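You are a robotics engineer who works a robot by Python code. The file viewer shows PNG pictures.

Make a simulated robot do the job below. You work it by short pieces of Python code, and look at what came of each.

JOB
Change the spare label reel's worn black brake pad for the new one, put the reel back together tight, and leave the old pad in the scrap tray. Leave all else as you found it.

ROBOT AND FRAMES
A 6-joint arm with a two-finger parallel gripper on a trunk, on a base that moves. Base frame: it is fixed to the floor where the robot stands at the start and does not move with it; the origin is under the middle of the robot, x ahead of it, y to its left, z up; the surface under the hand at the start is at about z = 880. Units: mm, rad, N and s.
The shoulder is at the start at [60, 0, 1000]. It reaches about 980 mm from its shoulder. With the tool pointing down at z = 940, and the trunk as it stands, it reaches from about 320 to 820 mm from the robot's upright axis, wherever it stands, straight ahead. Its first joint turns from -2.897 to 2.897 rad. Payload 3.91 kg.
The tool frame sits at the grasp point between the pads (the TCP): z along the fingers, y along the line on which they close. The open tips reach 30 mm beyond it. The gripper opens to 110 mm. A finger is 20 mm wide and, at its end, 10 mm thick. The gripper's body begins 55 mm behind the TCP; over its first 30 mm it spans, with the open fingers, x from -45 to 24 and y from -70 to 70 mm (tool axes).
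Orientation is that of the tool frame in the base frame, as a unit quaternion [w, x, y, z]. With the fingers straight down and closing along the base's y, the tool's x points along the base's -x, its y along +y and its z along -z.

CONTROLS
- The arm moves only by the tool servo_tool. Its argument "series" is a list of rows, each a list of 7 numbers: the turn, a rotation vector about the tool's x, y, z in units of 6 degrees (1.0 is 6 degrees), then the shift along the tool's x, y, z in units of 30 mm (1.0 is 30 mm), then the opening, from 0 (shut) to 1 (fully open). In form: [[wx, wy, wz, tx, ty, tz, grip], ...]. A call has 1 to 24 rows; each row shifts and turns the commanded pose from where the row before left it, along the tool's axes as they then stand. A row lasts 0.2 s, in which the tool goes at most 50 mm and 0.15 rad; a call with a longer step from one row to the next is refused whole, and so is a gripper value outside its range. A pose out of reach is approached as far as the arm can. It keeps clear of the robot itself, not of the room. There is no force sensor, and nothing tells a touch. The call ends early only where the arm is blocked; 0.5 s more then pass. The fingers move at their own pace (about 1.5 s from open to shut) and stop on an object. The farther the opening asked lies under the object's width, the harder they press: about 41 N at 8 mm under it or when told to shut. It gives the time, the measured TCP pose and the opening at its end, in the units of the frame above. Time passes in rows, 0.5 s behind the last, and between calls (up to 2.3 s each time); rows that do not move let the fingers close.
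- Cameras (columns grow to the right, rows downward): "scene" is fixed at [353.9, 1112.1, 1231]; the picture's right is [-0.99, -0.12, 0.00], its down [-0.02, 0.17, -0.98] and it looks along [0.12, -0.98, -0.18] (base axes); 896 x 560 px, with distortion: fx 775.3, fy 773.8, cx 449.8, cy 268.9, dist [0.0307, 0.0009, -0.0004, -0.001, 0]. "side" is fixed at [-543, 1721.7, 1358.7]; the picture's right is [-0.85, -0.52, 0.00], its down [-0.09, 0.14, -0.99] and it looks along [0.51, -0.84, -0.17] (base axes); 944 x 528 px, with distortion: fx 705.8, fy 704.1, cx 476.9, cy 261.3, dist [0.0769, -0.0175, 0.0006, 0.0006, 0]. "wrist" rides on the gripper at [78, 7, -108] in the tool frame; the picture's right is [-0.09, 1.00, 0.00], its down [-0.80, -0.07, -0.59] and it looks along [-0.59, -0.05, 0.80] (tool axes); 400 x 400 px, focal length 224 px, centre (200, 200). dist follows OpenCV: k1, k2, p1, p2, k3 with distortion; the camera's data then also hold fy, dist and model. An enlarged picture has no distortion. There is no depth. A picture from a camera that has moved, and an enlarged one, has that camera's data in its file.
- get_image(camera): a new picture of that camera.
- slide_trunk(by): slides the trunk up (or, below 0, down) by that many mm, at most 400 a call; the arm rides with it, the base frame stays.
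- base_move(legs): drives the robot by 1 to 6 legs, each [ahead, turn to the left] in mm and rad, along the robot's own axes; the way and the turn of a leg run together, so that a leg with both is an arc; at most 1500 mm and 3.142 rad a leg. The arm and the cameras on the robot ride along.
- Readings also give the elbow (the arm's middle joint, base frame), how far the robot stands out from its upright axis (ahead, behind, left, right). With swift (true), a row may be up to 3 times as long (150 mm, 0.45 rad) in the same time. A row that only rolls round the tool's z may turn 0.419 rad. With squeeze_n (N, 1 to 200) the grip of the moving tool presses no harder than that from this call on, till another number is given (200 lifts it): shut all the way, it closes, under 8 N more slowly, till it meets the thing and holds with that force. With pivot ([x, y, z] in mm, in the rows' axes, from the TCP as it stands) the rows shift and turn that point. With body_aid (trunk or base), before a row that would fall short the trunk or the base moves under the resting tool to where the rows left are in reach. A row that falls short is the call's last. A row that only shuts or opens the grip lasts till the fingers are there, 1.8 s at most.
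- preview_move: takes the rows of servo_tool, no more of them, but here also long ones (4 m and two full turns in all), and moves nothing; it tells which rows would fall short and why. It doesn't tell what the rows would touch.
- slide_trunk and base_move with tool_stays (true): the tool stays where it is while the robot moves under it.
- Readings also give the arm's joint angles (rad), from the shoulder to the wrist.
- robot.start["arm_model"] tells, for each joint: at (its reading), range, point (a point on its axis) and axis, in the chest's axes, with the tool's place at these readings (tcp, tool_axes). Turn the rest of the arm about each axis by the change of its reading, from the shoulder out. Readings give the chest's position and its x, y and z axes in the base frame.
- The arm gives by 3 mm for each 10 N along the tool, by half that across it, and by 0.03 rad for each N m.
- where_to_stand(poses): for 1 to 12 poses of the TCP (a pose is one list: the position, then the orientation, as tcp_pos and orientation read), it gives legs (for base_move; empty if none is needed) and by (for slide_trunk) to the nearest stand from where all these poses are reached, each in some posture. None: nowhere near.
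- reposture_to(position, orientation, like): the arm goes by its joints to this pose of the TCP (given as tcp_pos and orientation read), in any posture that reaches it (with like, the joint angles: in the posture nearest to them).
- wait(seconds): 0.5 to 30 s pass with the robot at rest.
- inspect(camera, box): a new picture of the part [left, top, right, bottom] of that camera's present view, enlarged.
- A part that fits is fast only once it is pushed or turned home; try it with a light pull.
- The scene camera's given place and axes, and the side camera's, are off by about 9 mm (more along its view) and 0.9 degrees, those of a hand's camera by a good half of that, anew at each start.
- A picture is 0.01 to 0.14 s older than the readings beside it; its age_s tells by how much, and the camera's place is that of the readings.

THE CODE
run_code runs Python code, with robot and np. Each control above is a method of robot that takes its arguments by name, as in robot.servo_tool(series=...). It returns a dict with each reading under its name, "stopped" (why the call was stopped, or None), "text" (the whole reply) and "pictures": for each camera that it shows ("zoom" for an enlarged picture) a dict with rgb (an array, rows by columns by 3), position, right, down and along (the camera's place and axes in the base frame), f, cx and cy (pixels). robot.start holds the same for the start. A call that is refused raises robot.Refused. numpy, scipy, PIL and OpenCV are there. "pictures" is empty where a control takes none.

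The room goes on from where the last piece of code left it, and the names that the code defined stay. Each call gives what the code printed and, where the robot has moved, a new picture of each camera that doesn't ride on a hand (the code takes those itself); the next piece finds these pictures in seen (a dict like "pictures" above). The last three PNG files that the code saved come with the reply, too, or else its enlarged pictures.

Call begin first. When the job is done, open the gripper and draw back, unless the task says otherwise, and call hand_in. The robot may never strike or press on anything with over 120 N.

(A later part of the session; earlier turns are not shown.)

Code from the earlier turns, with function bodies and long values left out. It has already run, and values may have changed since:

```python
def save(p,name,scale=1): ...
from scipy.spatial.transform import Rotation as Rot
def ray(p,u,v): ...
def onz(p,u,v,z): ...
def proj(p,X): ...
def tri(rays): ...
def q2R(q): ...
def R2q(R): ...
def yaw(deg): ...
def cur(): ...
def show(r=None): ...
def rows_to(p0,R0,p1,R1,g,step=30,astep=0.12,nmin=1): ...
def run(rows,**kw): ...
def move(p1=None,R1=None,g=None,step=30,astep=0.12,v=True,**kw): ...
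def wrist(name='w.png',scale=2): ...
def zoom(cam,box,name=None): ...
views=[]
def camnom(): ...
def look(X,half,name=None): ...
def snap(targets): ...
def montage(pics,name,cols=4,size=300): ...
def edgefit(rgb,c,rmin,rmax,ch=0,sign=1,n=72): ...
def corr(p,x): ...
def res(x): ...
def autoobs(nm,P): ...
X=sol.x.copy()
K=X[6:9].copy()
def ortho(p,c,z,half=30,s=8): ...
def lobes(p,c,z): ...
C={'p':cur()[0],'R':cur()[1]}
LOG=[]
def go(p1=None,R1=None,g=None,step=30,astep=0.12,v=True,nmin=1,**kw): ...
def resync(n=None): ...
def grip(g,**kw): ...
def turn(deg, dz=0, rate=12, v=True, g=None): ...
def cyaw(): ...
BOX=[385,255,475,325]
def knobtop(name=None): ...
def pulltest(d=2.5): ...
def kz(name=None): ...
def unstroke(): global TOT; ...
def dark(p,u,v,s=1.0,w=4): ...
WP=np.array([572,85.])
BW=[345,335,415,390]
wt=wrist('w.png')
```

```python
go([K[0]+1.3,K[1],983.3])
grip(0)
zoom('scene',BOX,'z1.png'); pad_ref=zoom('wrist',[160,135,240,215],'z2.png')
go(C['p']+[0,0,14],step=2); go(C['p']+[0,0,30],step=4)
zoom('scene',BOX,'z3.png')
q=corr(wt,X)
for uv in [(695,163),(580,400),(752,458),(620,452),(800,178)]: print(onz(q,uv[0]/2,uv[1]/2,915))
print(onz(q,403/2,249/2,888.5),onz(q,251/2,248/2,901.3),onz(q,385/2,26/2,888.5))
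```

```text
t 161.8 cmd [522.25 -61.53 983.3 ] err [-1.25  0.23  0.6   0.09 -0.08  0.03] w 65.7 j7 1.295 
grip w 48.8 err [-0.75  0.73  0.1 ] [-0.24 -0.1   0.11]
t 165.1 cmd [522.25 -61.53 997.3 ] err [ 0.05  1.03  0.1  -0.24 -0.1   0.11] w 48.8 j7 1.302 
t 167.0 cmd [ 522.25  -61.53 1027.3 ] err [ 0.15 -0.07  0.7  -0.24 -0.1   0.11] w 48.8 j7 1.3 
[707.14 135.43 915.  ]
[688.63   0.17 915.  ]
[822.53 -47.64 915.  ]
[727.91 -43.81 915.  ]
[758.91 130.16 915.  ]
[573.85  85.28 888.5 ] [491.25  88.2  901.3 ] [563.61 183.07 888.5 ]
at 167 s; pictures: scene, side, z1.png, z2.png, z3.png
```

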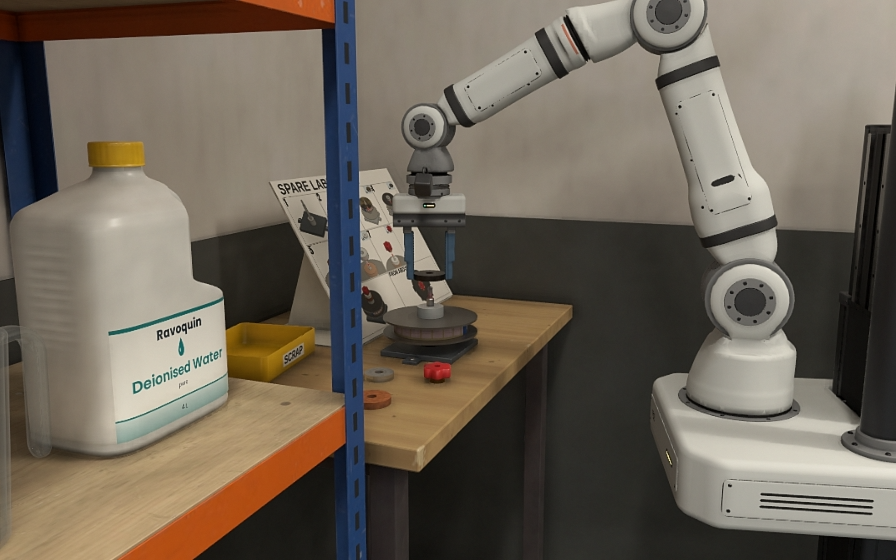

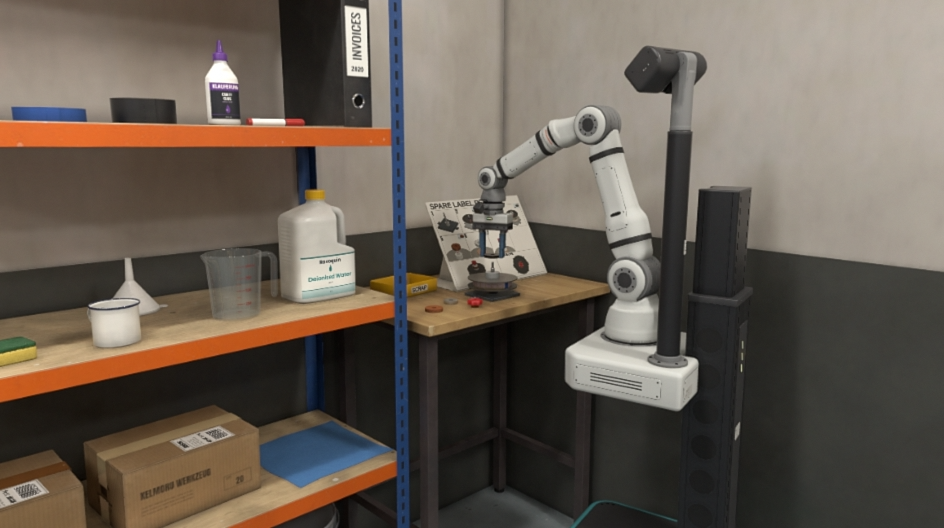

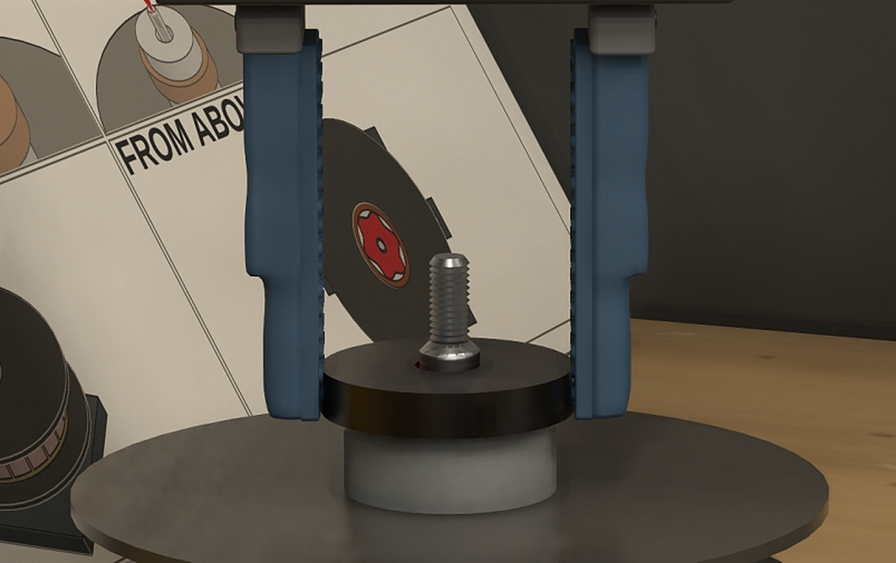

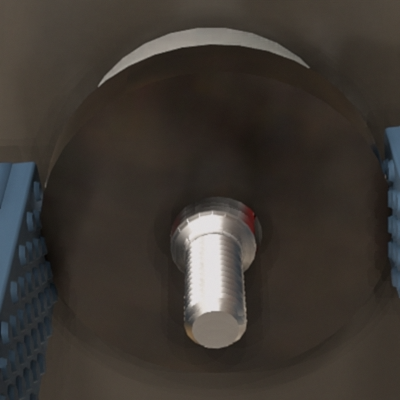

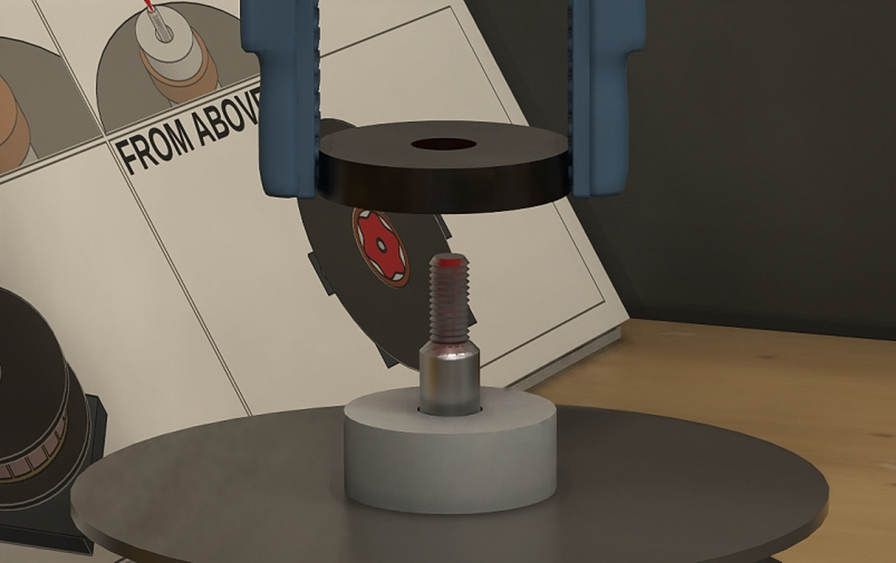

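```python
go([K[0],K[1],1045]); go([560,70,1045]); go([690,70,1045])
wt2=wrist('w1.png')
go([750,60,1010],step=20)
wt3=wrist('w2.png')
```

```text
t 167.7 cmd [ 520.95  -61.53 1045.  ] err [-1.15  0.63  2.1  -0.24 -0.1   0.11] w 48.8 j7 1.3 
t 169.2 cmd [ 560.   70. 1045.] err [ 0.2  -0.9  -0.8  -0.24 -0.1   0.11] w 48.8 j7 1.571 
t 170.7 cmd [ 690.   70. 1045.] err [-1.8   1.4   2.   -0.24 -0.1   0.11] w 48.8 j7 1.545 
t 172.0 cmd [ 750.   60. 1010.] err [-1.1   0.2   0.7  -0.24 -0.1   0.11] w 48.8 j7 1.518
at 172 s; pictures: scene, side, w1.png, w2.png
```

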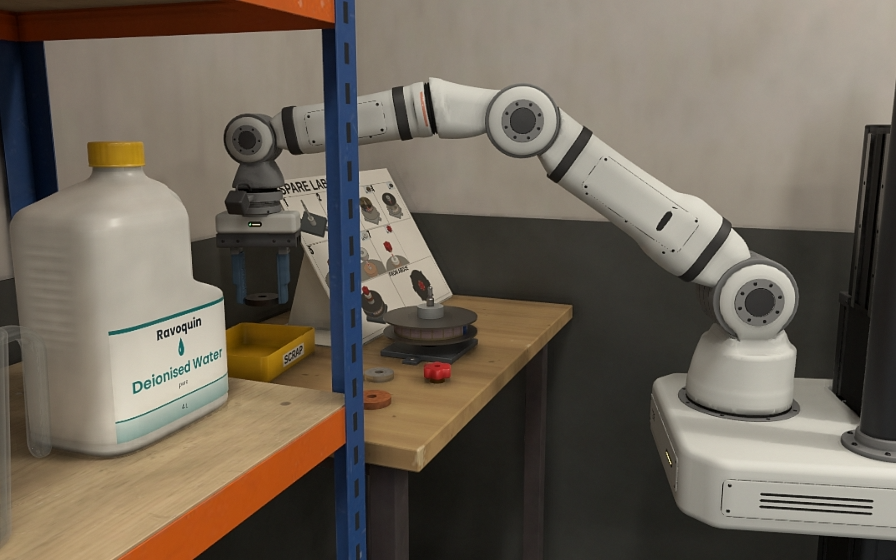

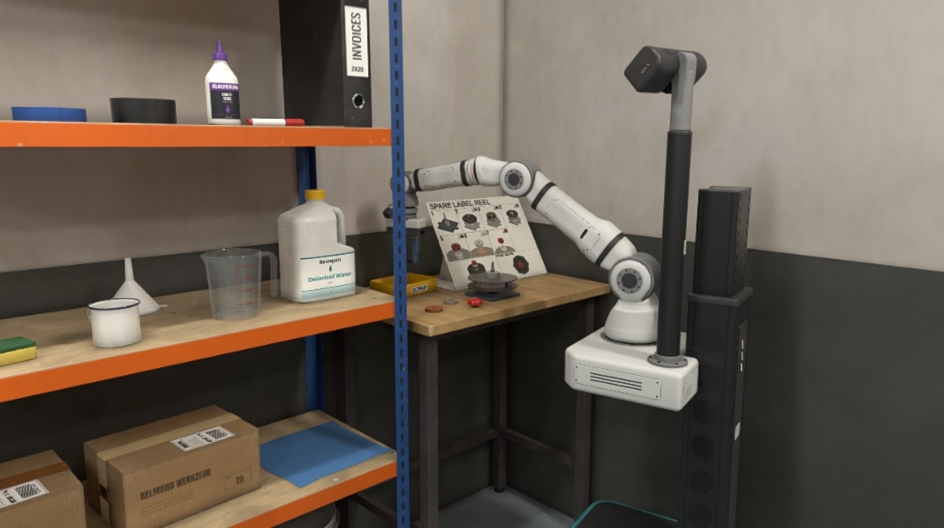

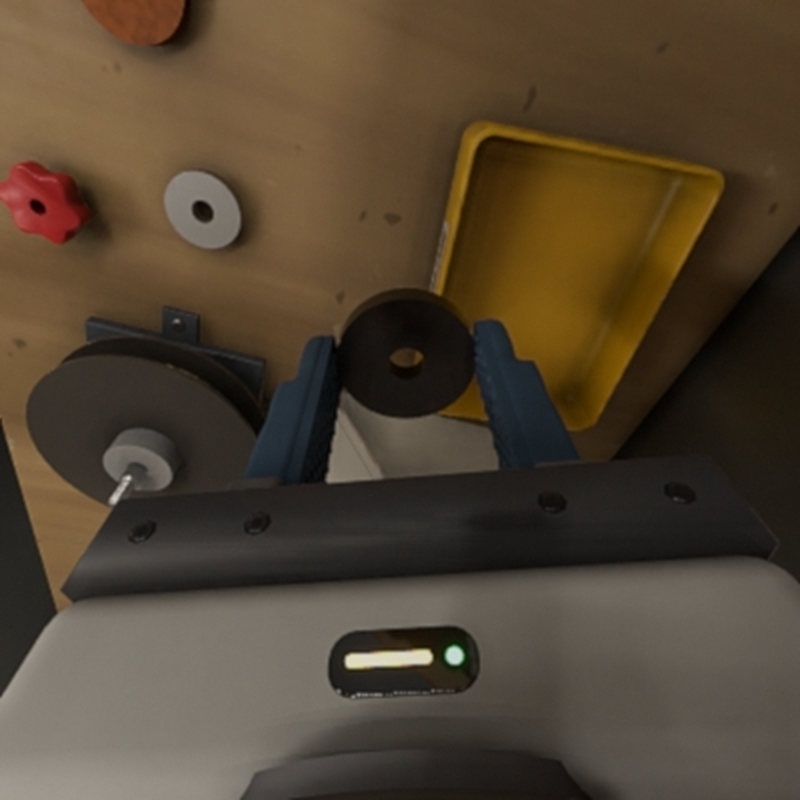

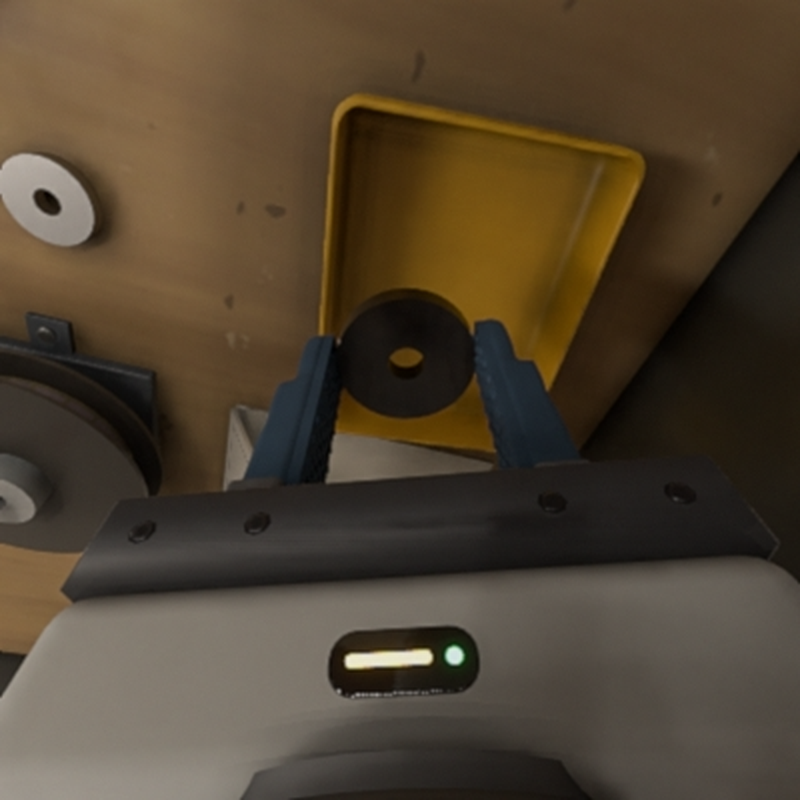

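```python
q1=corr(wt2,X);q2=corr(wt3,X)
print(tri([ray(q,690/2,163/2),ray(q1,472/2,126/2),ray(q2,345/2,99/2)]))
print(tri([ray(q1,722/2,175/2),ray(q2,642/2,156/2)]))
print(tri([ray(q,752/2,458/2),ray(q1,588/2,428/2)]))
for uv in [(345,99),(642,156),(320,330),(335,432),(490,451),(555,380)]: print(onz(q2,uv[0]/2,uv[1]/2,918))
print(robot.preview_move(series=rows_to(C['p'],C['R'],[765,55,910],yaw(-96),0))['text'])
```

```text
(array([721.65, 130.62, 885.92]), [1.001654589642236, 0.13034611666188542, 1.1211544126509037])
(array([850.5 , 113.97, 903.94]), [0.509429285191648, 0.5094292851916792])
(array([822.96, -47.7 , 914.46]), [0.3204410127036478, 0.32044101270359965])
[724.79 130.96 918.  ]
[843.67 115.18 918.  ]
[707.7   33.08 918.  ]
[711.35 -34.72 918.  ]
[806.15 -47.28 918.  ]
[833.95   6.26 918.  ]
every row is in reach
at 172 s; pictures: scene, side
```

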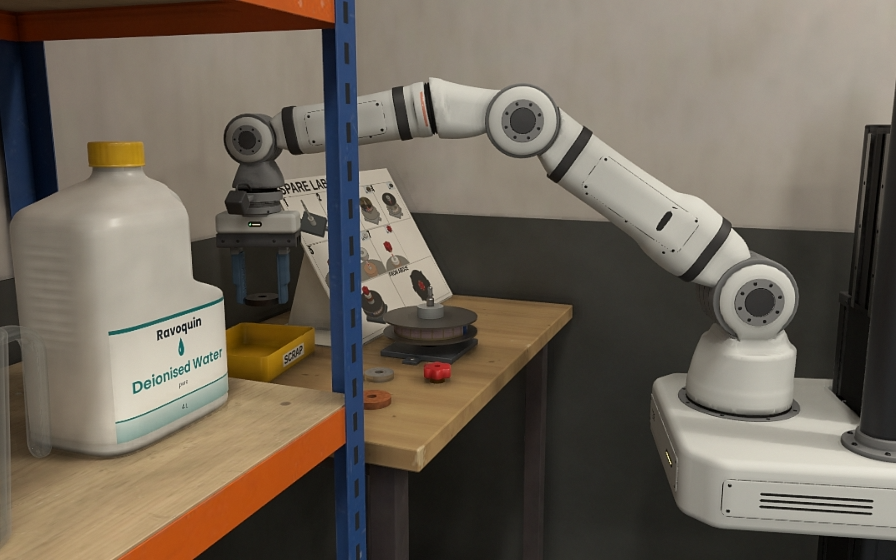

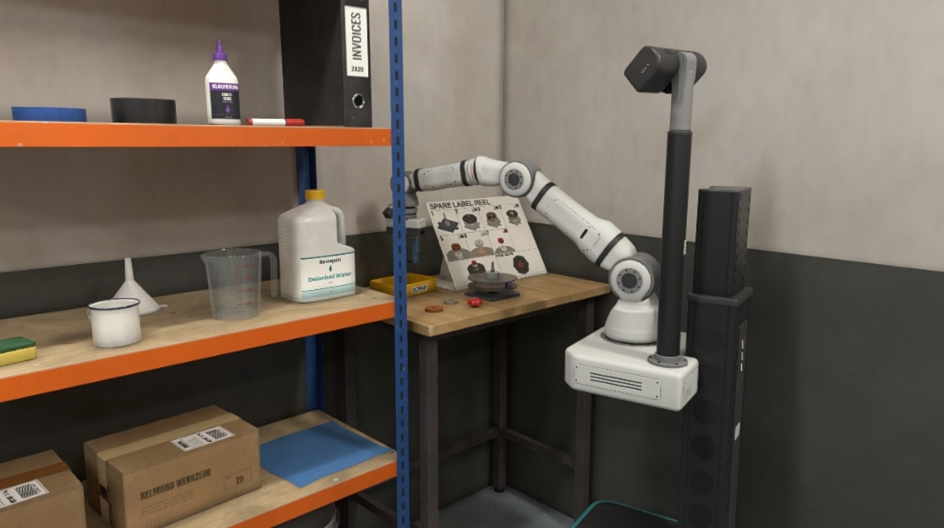

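```python
TP=np.array([774,56.])
go([*TP,975],yaw(-96),step=15); wrist('w1.png')
go([*TP,935],step=10); go([*TP,918],step=5)
for z in (915,912.5,910.5): go([*TP,z],step=2)
wrist('w2.png'); zoom('scene',[200,290,330,390],'z1.png')
```

```text
t 173.1 cmd [774.  56. 975.] err [-1.2   0.7  -0.8  -0.26 -0.23  0.16] w 48.8 j7 1.756 
t 174.3 cmd [774.  56. 935.] err [-0.6  -0.7  -1.8  -0.25 -0.07  0.25] w 48.8 j7 1.754 
t 175.4 cmd [774.  56. 918.] err [ 0.8   0.7  -0.5  -0.41 -0.06  0.25] w 48.8 j7 1.754 
t 176.1 cmd [774.  56. 915.] err [-1.    1.9   0.1  -0.33 -0.14  0.25] w 48.8 j7 1.756 
t 176.8 cmd [774.   56.  912.5] err [-0.8   1.7   1.6  -0.25 -0.07  0.25] w 48.8 j7 1.754 
t 177.2 cmd [774.   56.  910.5] err [-0.8   1.7   3.5  -0.09 -0.08  0.25] w 48.8 j7 1.754
at 177 s; pictures: scene, side, w1.png, w2.png, z1.png
```

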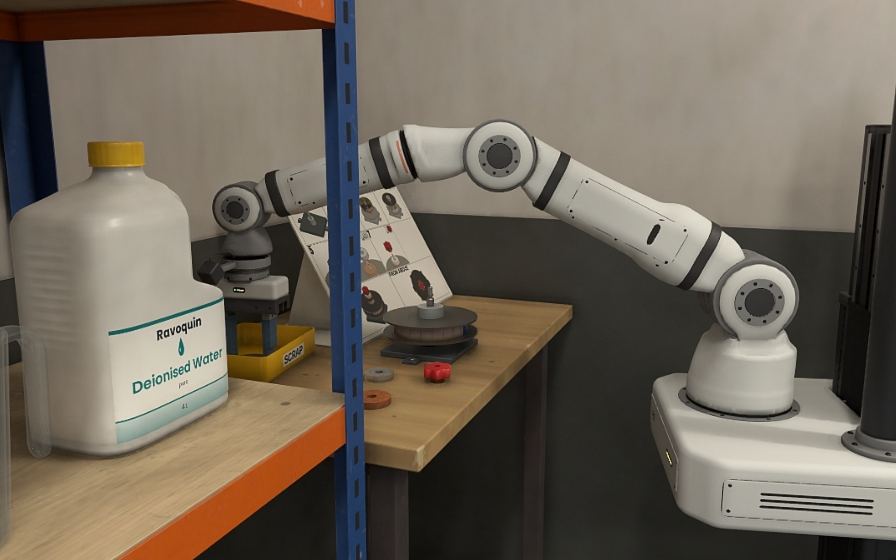

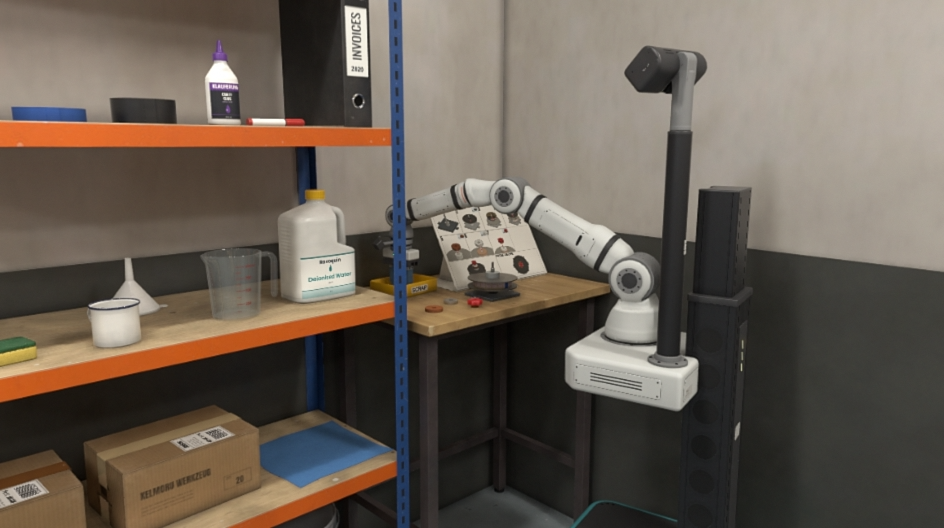

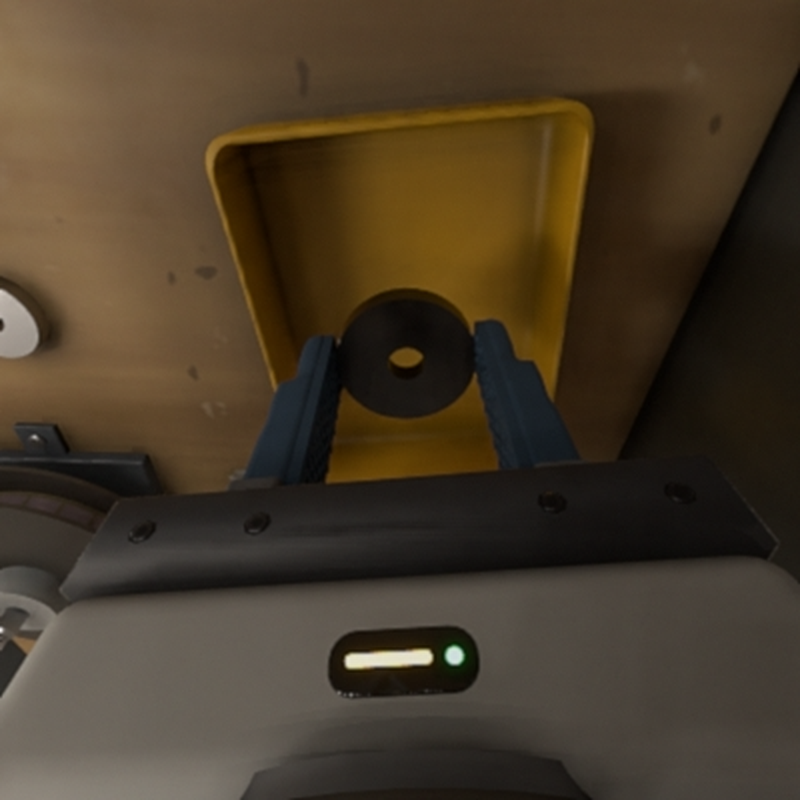

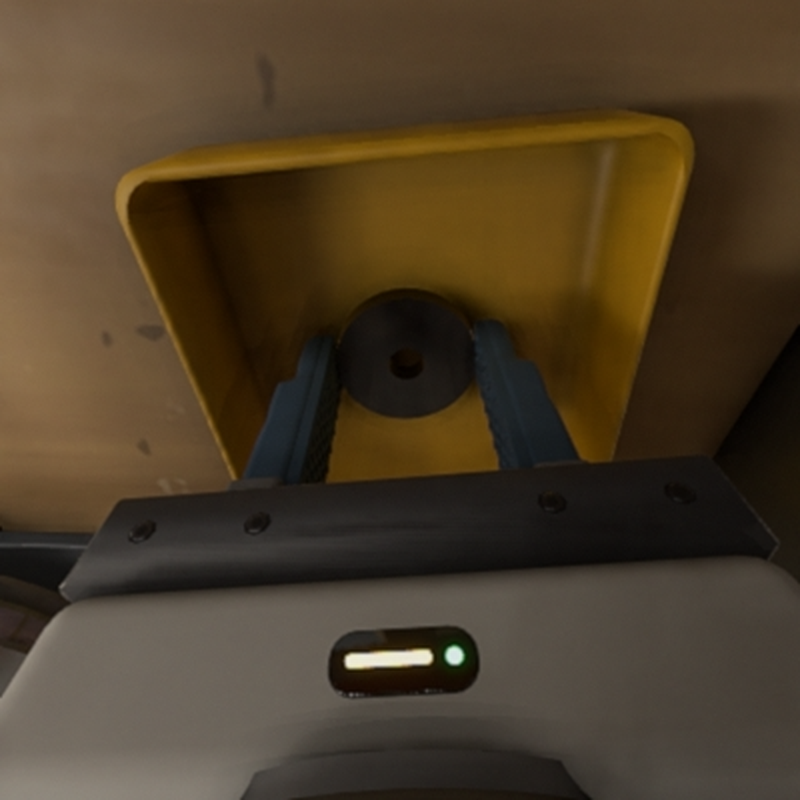

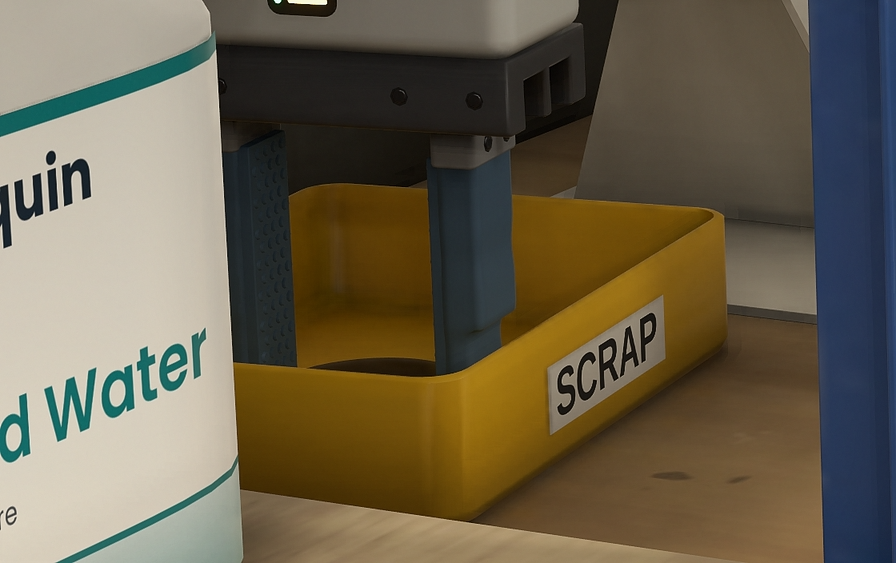

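```python
go([*TP,913]); grip(0.56); LOG.clear()
go([*TP,935],step=6); go([*TP,1020],step=20); wrist('w1.png')
go([620,110,1020],yaw(-50)); go([563.6,182.5,1000],yaw(0),g=0.64); go([563.6,182.5,950],step=15); resync()
go([563.6,182.5,935],yaw(0),step=8)
z=look(np.array([563.6,182.5,888.5]),40,'z1.png')
g=proj(corr(z,X),[563.6,182.5,888.5])[0]; c,ax,e=edgefit(z['rgb'],g,20,55); print(g,c,ax,e,onz(corr(z,X),*c,888.5), z['position'])
wrist('w2.png')
```

```text
t 177.7 cmd [774.  56. 913.] err [-0.7   1.7   1.   -0.16  0.01  0.25] w 48.8 j7 1.754 
grip w 61.5 err [-0.6  1.7  1. ] [-0.16  0.01  0.25]
t 180.3 cmd [774.  56. 935.] err [-0.7  -0.4   0.2  -0.25 -0.07  0.25] w 61.5 j7 1.754 
t 181.8 cmd [ 774.   56. 1020.] err [ 0.3   0.7   1.3  -0.25 -0.07  0.25] w 61.5 j7 1.754 
t 183.7 cmd [ 620.  110. 1020.] err [ 0.8   1.1   0.5  -0.3  -0.37  0.1 ] w 61.5 j7 1.073 
t 185.8 cmd [ 563.6  182.5 1000. ] err [-2.1  -0.6  -0.3  -0.23  0.23  0.23] w 70.4 j7 0.347 
t 187.0 cmd [563.6 182.5 950. ] err [-0.9   0.9  -1.6  -0.23  0.34  0.11] w 70.4 j7 0.351 
resync [-0.52  0.34  0.02 -0.25  0.01  0.19] 5
t 188.0 cmd [563.6 182.5 935. ] err [ 0.2   0.    0.9   0.34 -0.23  0.  ] w 70.4 j7 0.342 
[211.96 221.76] [223.74 211.75] (72.7292251586914, 80.56729125976562) 0.14829690565119263 [562.08 184.52 888.5 ] [ 485.3  189.9 1043.7]
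at 188 s; pictures: scene, side, w1.png, z1.png, w2.png
```

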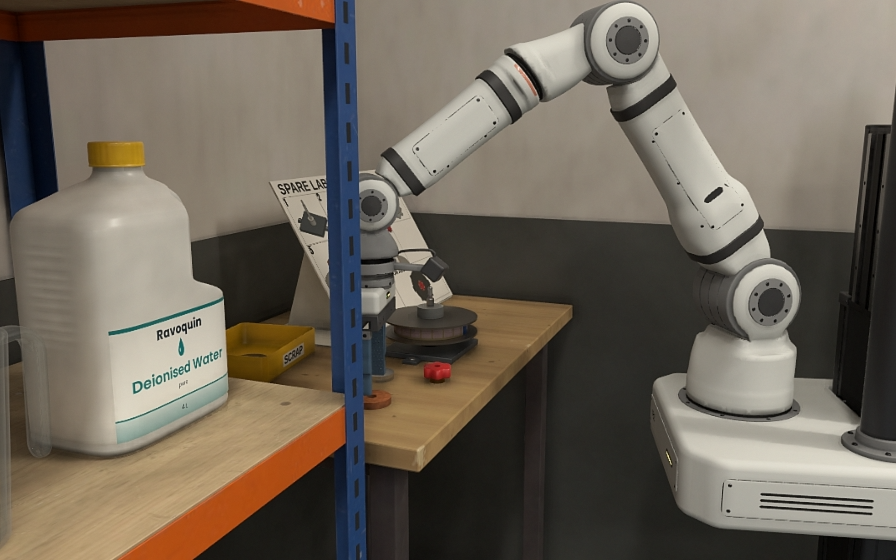

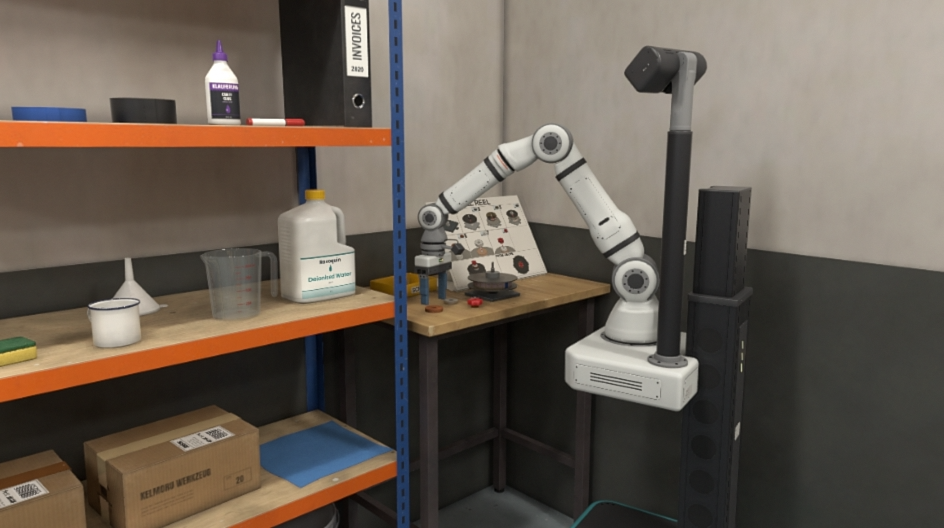

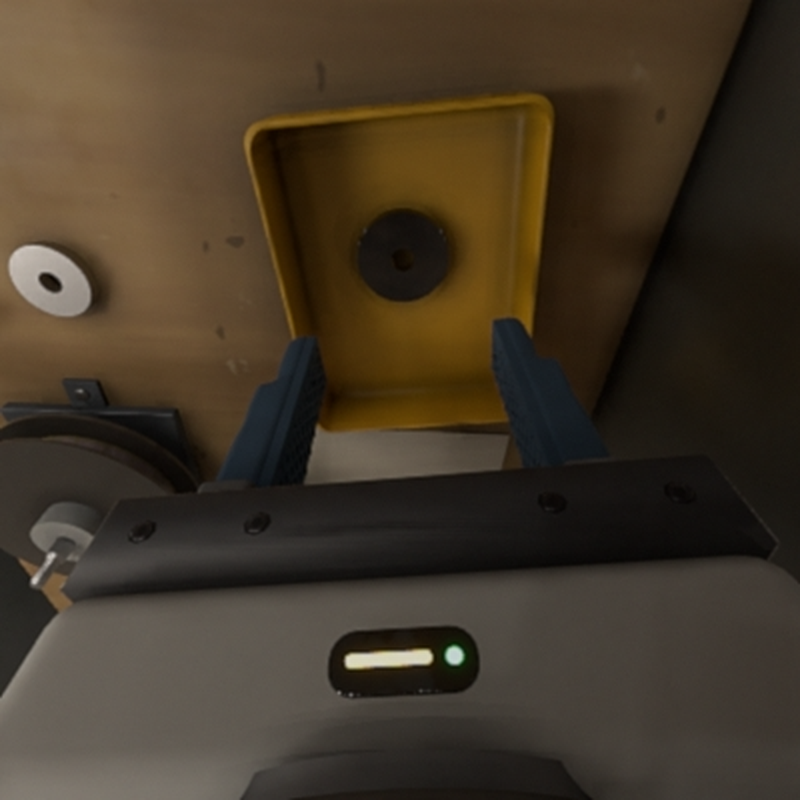

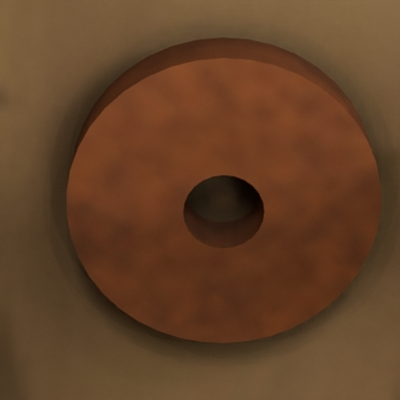

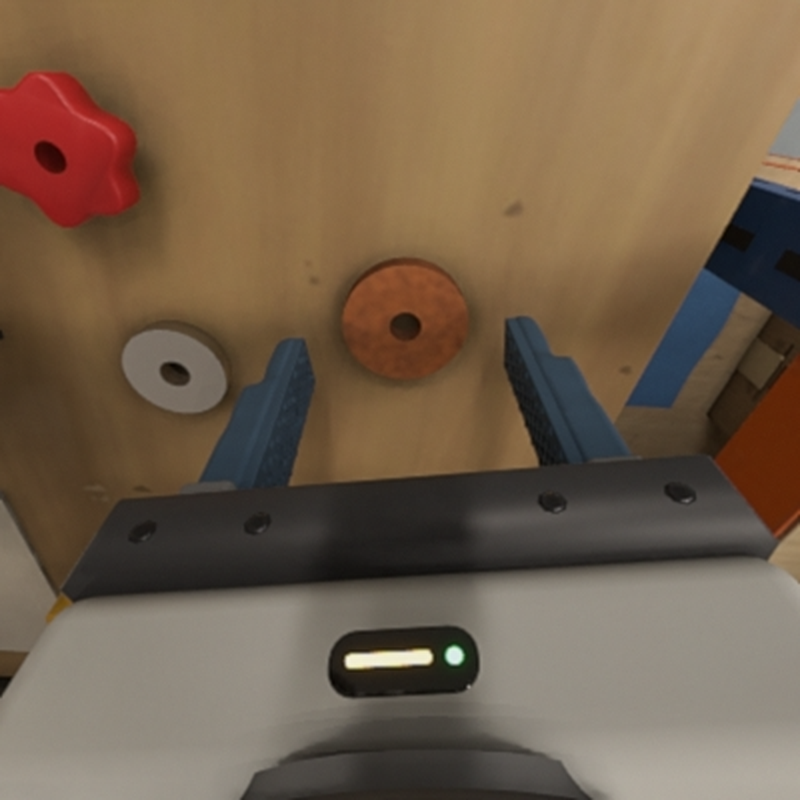

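```python
def toolcam(p):
    q=dict(p); q['position']=np.array([77.7,6.9,-108.4]); q['right'],q['down'],q['along']=CAMRm.T; return corr(q,X)
CAMRm=Rot.from_matrix(np.array([np.stack([v['R'].inv().apply(v['pic'][k]) for k in('right','down','along')],1) for v in views])).mean().as_matrix()
print('pad in tool',onz(toolcam(z),*c,935-888.5))
c0,ax,e=edgefit(wt3['rgb'],(203,181),4,13,sign=-1); print(c0,ax,e,'old pad in tool',onz(toolcam(wt3),*c0,21.3))
go([562.3,184,920],step=6); go([562.3,184,911],step=3)
z=zoom('wrist',[160,135,240,215],'z1.png'); c,ax,e=edgefit(z['rgb'],(215,228),25,60); print(c,ax,e,'pad in tool',onz(toolcam(z),*c,22.5))
zoom('side',[410,280,460,320],'z2.png')
```

```text
pad in tool [ 1.68  0.52 46.5 ]
[203.25 178.74] (9.394405364990234, 15.49952220916748) 0.17766542374638916 old pad in tool [ 2.68  0.78 21.3 ]
t 189.0 cmd [562.3 184.  920. ] err [-0.1   0.   -0.2   0.34 -0.11  0.  ] w 70.4 j7 0.346 
t 189.9 cmd [562.3 184.  911. ] err [-0.1   0.6   0.6   0.34 -0.11  0.  ] w 70.4 j7 0.344 
[213.53 229.91] (76.63195037841797, 89.96881103515625) 0.14916959468627367 pad in tool [ 0.22  0.15 22.5 ]
at 190 s; pictures: scene, side, z1.png, z2.png
```

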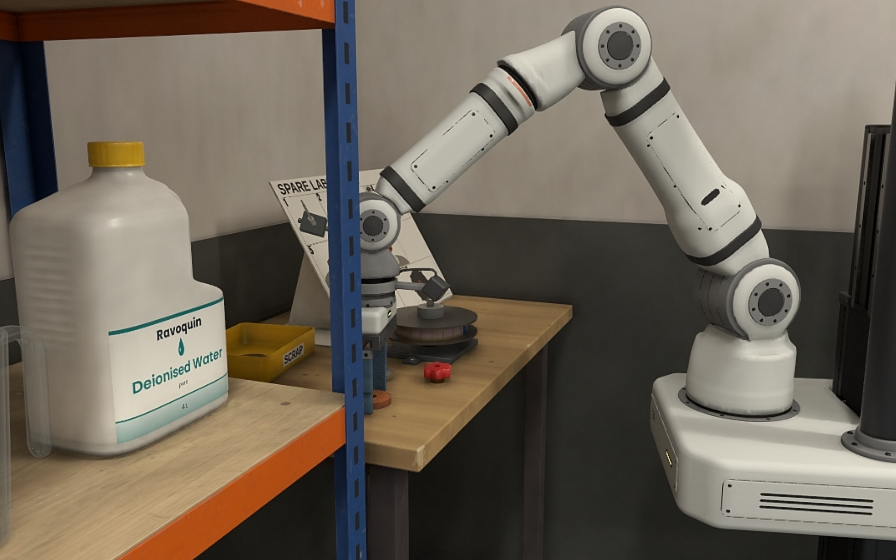

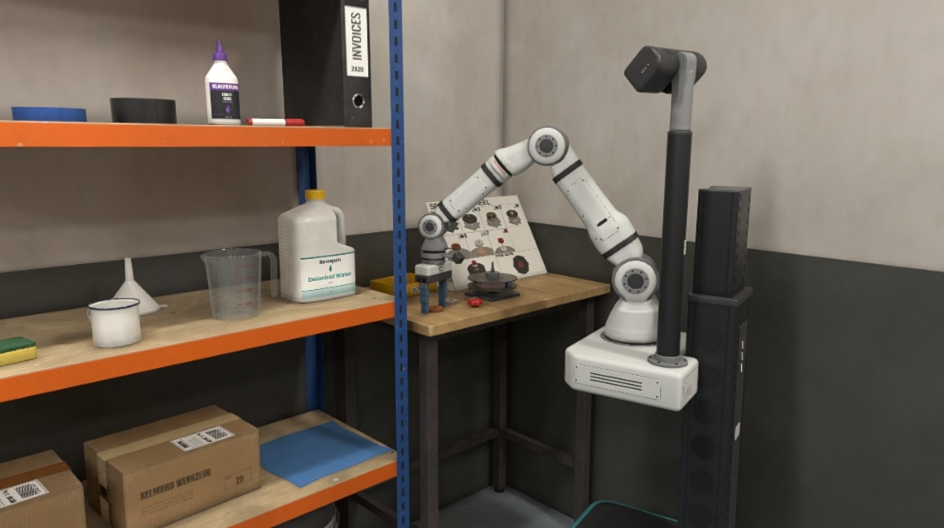

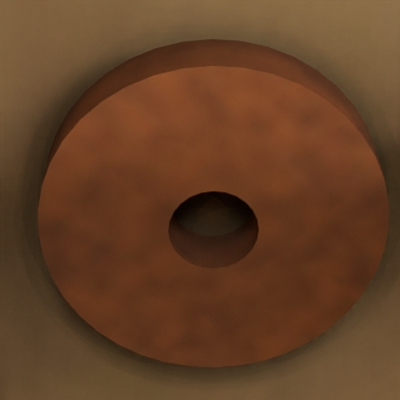

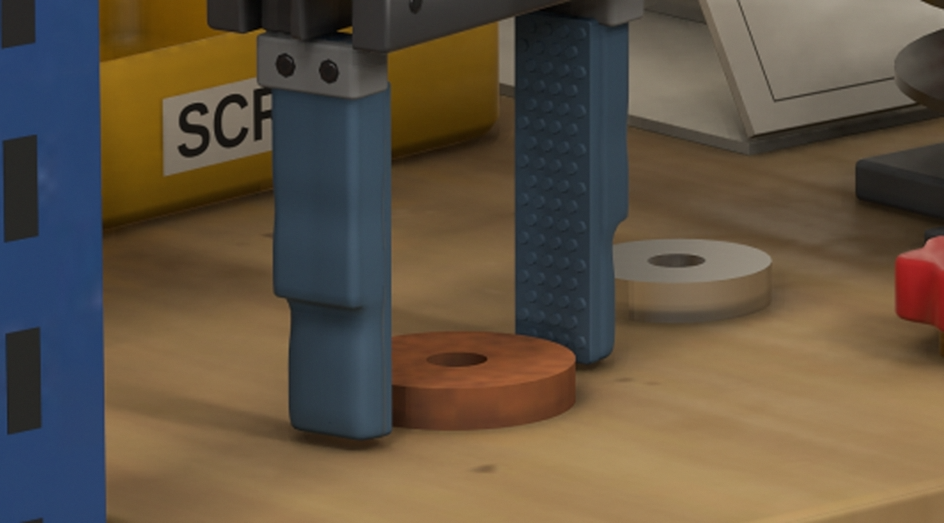

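```python
grip(0)
go(C['p']+[0,0,20],step=6); go([562,184,1040]); LOG.clear()
go([540,60,1040],yaw(-41)); go([K[0],K[1],1040],yaw(-82)); go([K[0],K[1],1028],step=5); go([K[0],K[1],1022],step=3); resync()
go([K[0],K[1],1019],yaw(-82),step=2)
SB=[465,245,520,285]
zoom('scene',BOX,'z1.png'); z=zoom('wrist',[160,135,240,215],'z2.png'); zoom('side',SB,'z3.png')
c,ax,e=edgefit(z['rgb'],(215,228),25,60); print(c,ax,e,'pad in tool',onz(toolcam(z),*c,22.5))
```

```text
grip w 47.1 err [0.3 0.3 1.1] [ 0.34 -0.11  0.  ]
t 192.8 cmd [562.3 184.  931. ] err [-0.3   0.2   0.2   0.34 -0.23  0.  ] w 47.1 j7 0.346 
t 194.1 cmd [ 562.  184. 1040.] err [ 0.    0.4   0.3   0.34 -0.11  0.  ] w 47.1 j7 0.347 
t 195.9 cmd [ 540.   60. 1040.] err [-0.6   0.3  -0.2  -0.21  0.08  0.14] w 47.0 j7 0.84 
t 197.6 cmd [ 520.95  -61.53 1040.  ] err [-1.75 -0.37 -1.   -0.08 -0.09  0.03] w 47.0 j7 1.297 
t 198.7 cmd [ 520.95  -61.53 1028.  ] err [-3.55 -1.17  0.   -0.08 -0.09  0.11] w 47.0 j7 1.293 
t 199.4 cmd [ 520.95  -61.53 1022.  ] err [-2.25 -0.97  1.   -0.06 -0.25  0.11] w 47.0 j7 1.295 
resync [-2.04 -0.55 -0.05 -0.11 -0.09  0.1 ] 4
t 200.2 cmd [ 520.95  -61.53 1019.  ] err [ 0.55 -0.57 -0.7  -0.08 -0.09  0.11] w 47.0 j7 1.297 
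[216.24 231.19] (77.11502075195312, 90.52068328857422) 0.12369652930957817 pad in tool [-0.03  0.51 22.5 ]
at 200 s; pictures: scene, side, z1.png, z2.png, z3.png
```

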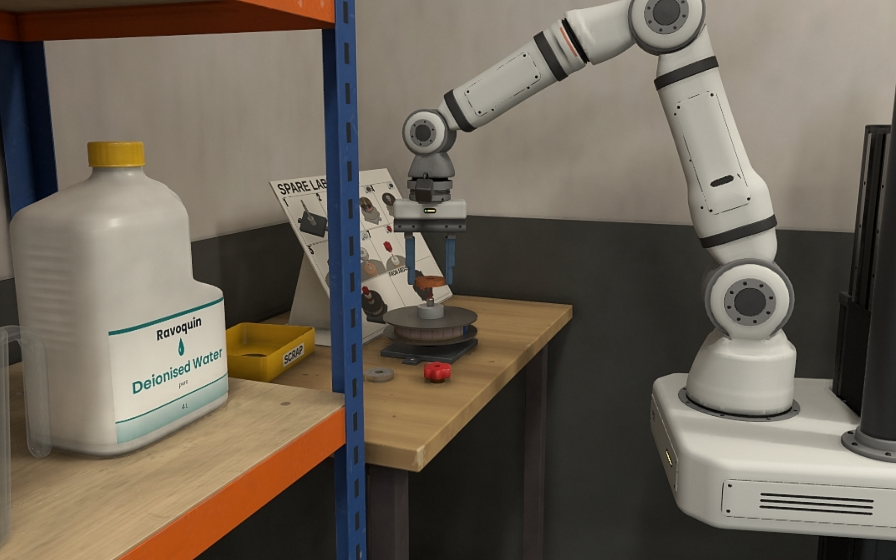

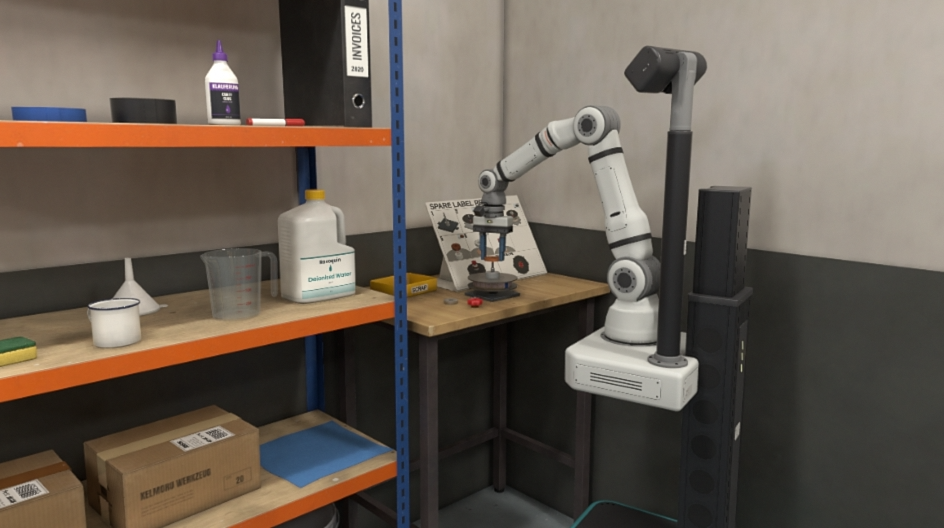

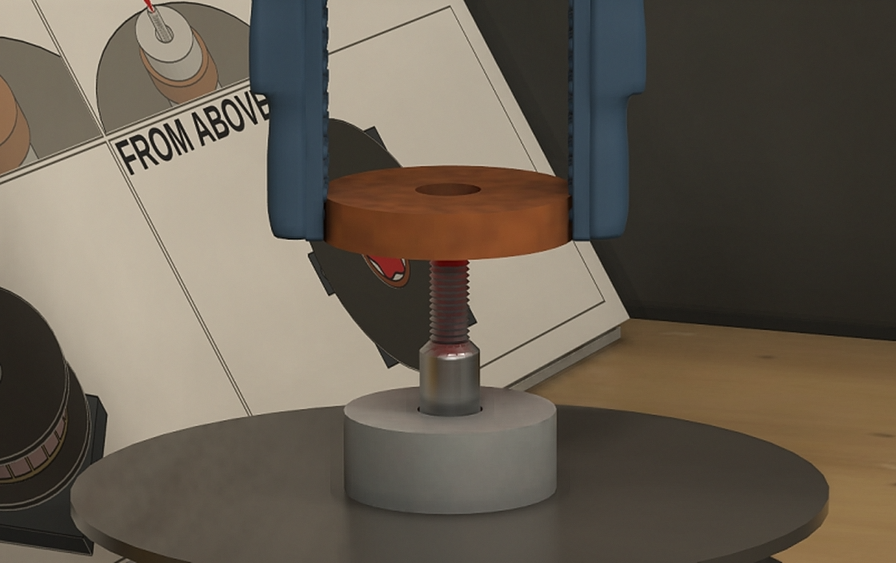

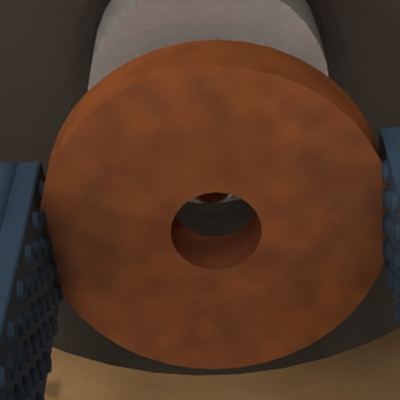

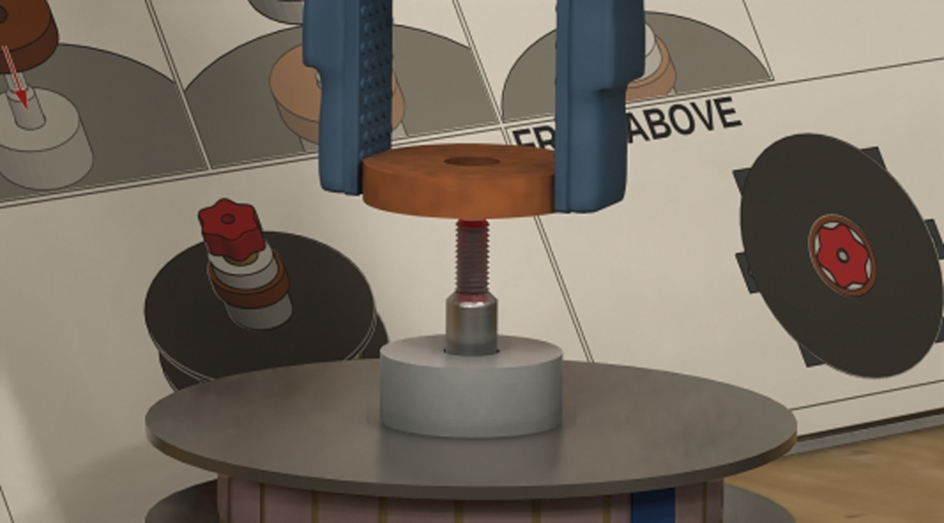

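```python
go([K[0],K[1],1002],step=3); zoom('wrist',[160,135,240,215],'z1.png')
go([K[0],K[1],993],step=1.5)
zoom('scene',BOX,'z2.png')
```

```text
t 201.8 cmd [ 520.95  -61.53 1002.  ] err [ 0.75 -0.07  0.1  -0.08 -0.09  0.11] w 47.0 j7 1.297 
t 203.4 cmd [520.95 -61.53 993.  ] err [ 0.75 -0.77  0.5  -0.08 -0.09  0.11] w 47.0 j7 1.297
at 203 s; pictures: scene, side, z1.png, z2.png
```

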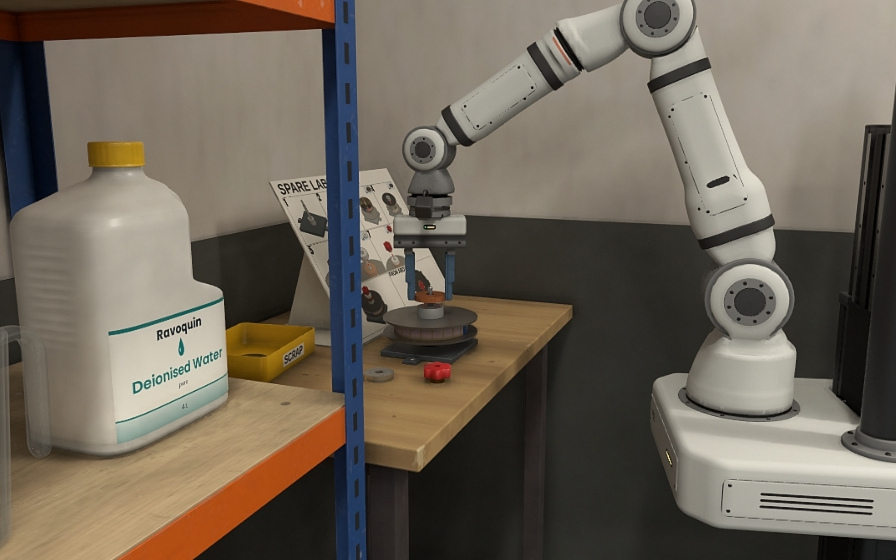

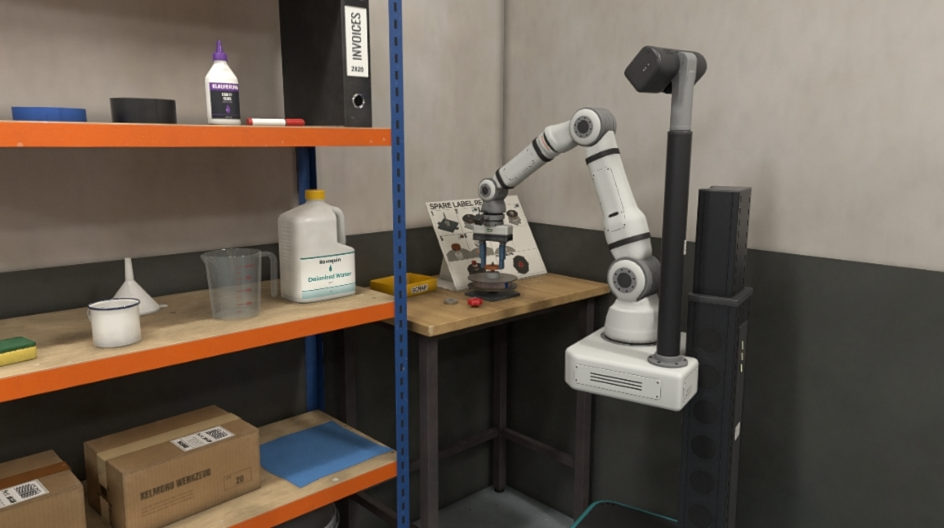

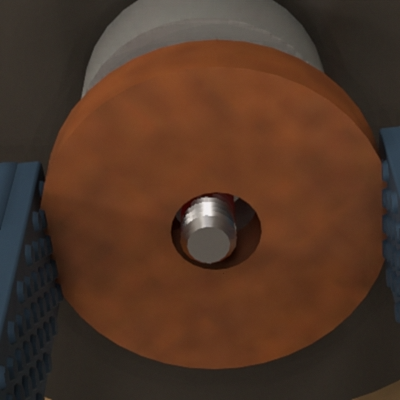

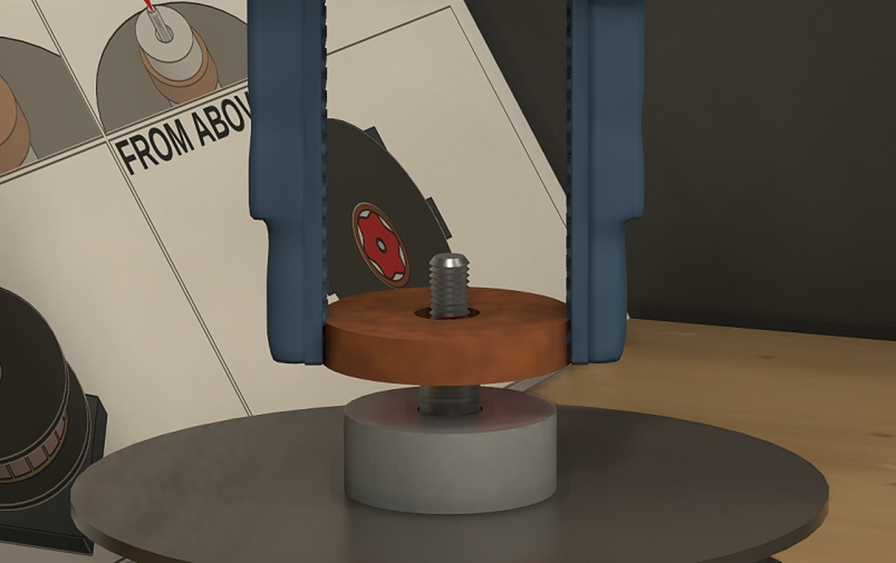

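```python
go([K[0]-0.4,K[1],985.5],step=1.5); zoom('scene',BOX,'z1.png')
go([K[0]-0.4,K[1],982.5],step=1.5); zoom('scene',BOX,'z2.png')
```

```text
t 204.8 cmd [520.55 -61.53 985.5 ] err [ 1.25  0.63  0.7  -0.08 -0.09  0.11] w 47.0 j7 1.297 
t 205.4 cmd [520.55 -61.53 982.5 ] err [ 2.15 -0.47  0.9  -0.08 -0.09  0.11] w 47.0 j7 1.297
at 205 s; pictures: scene, side, z1.png, z2.png
```

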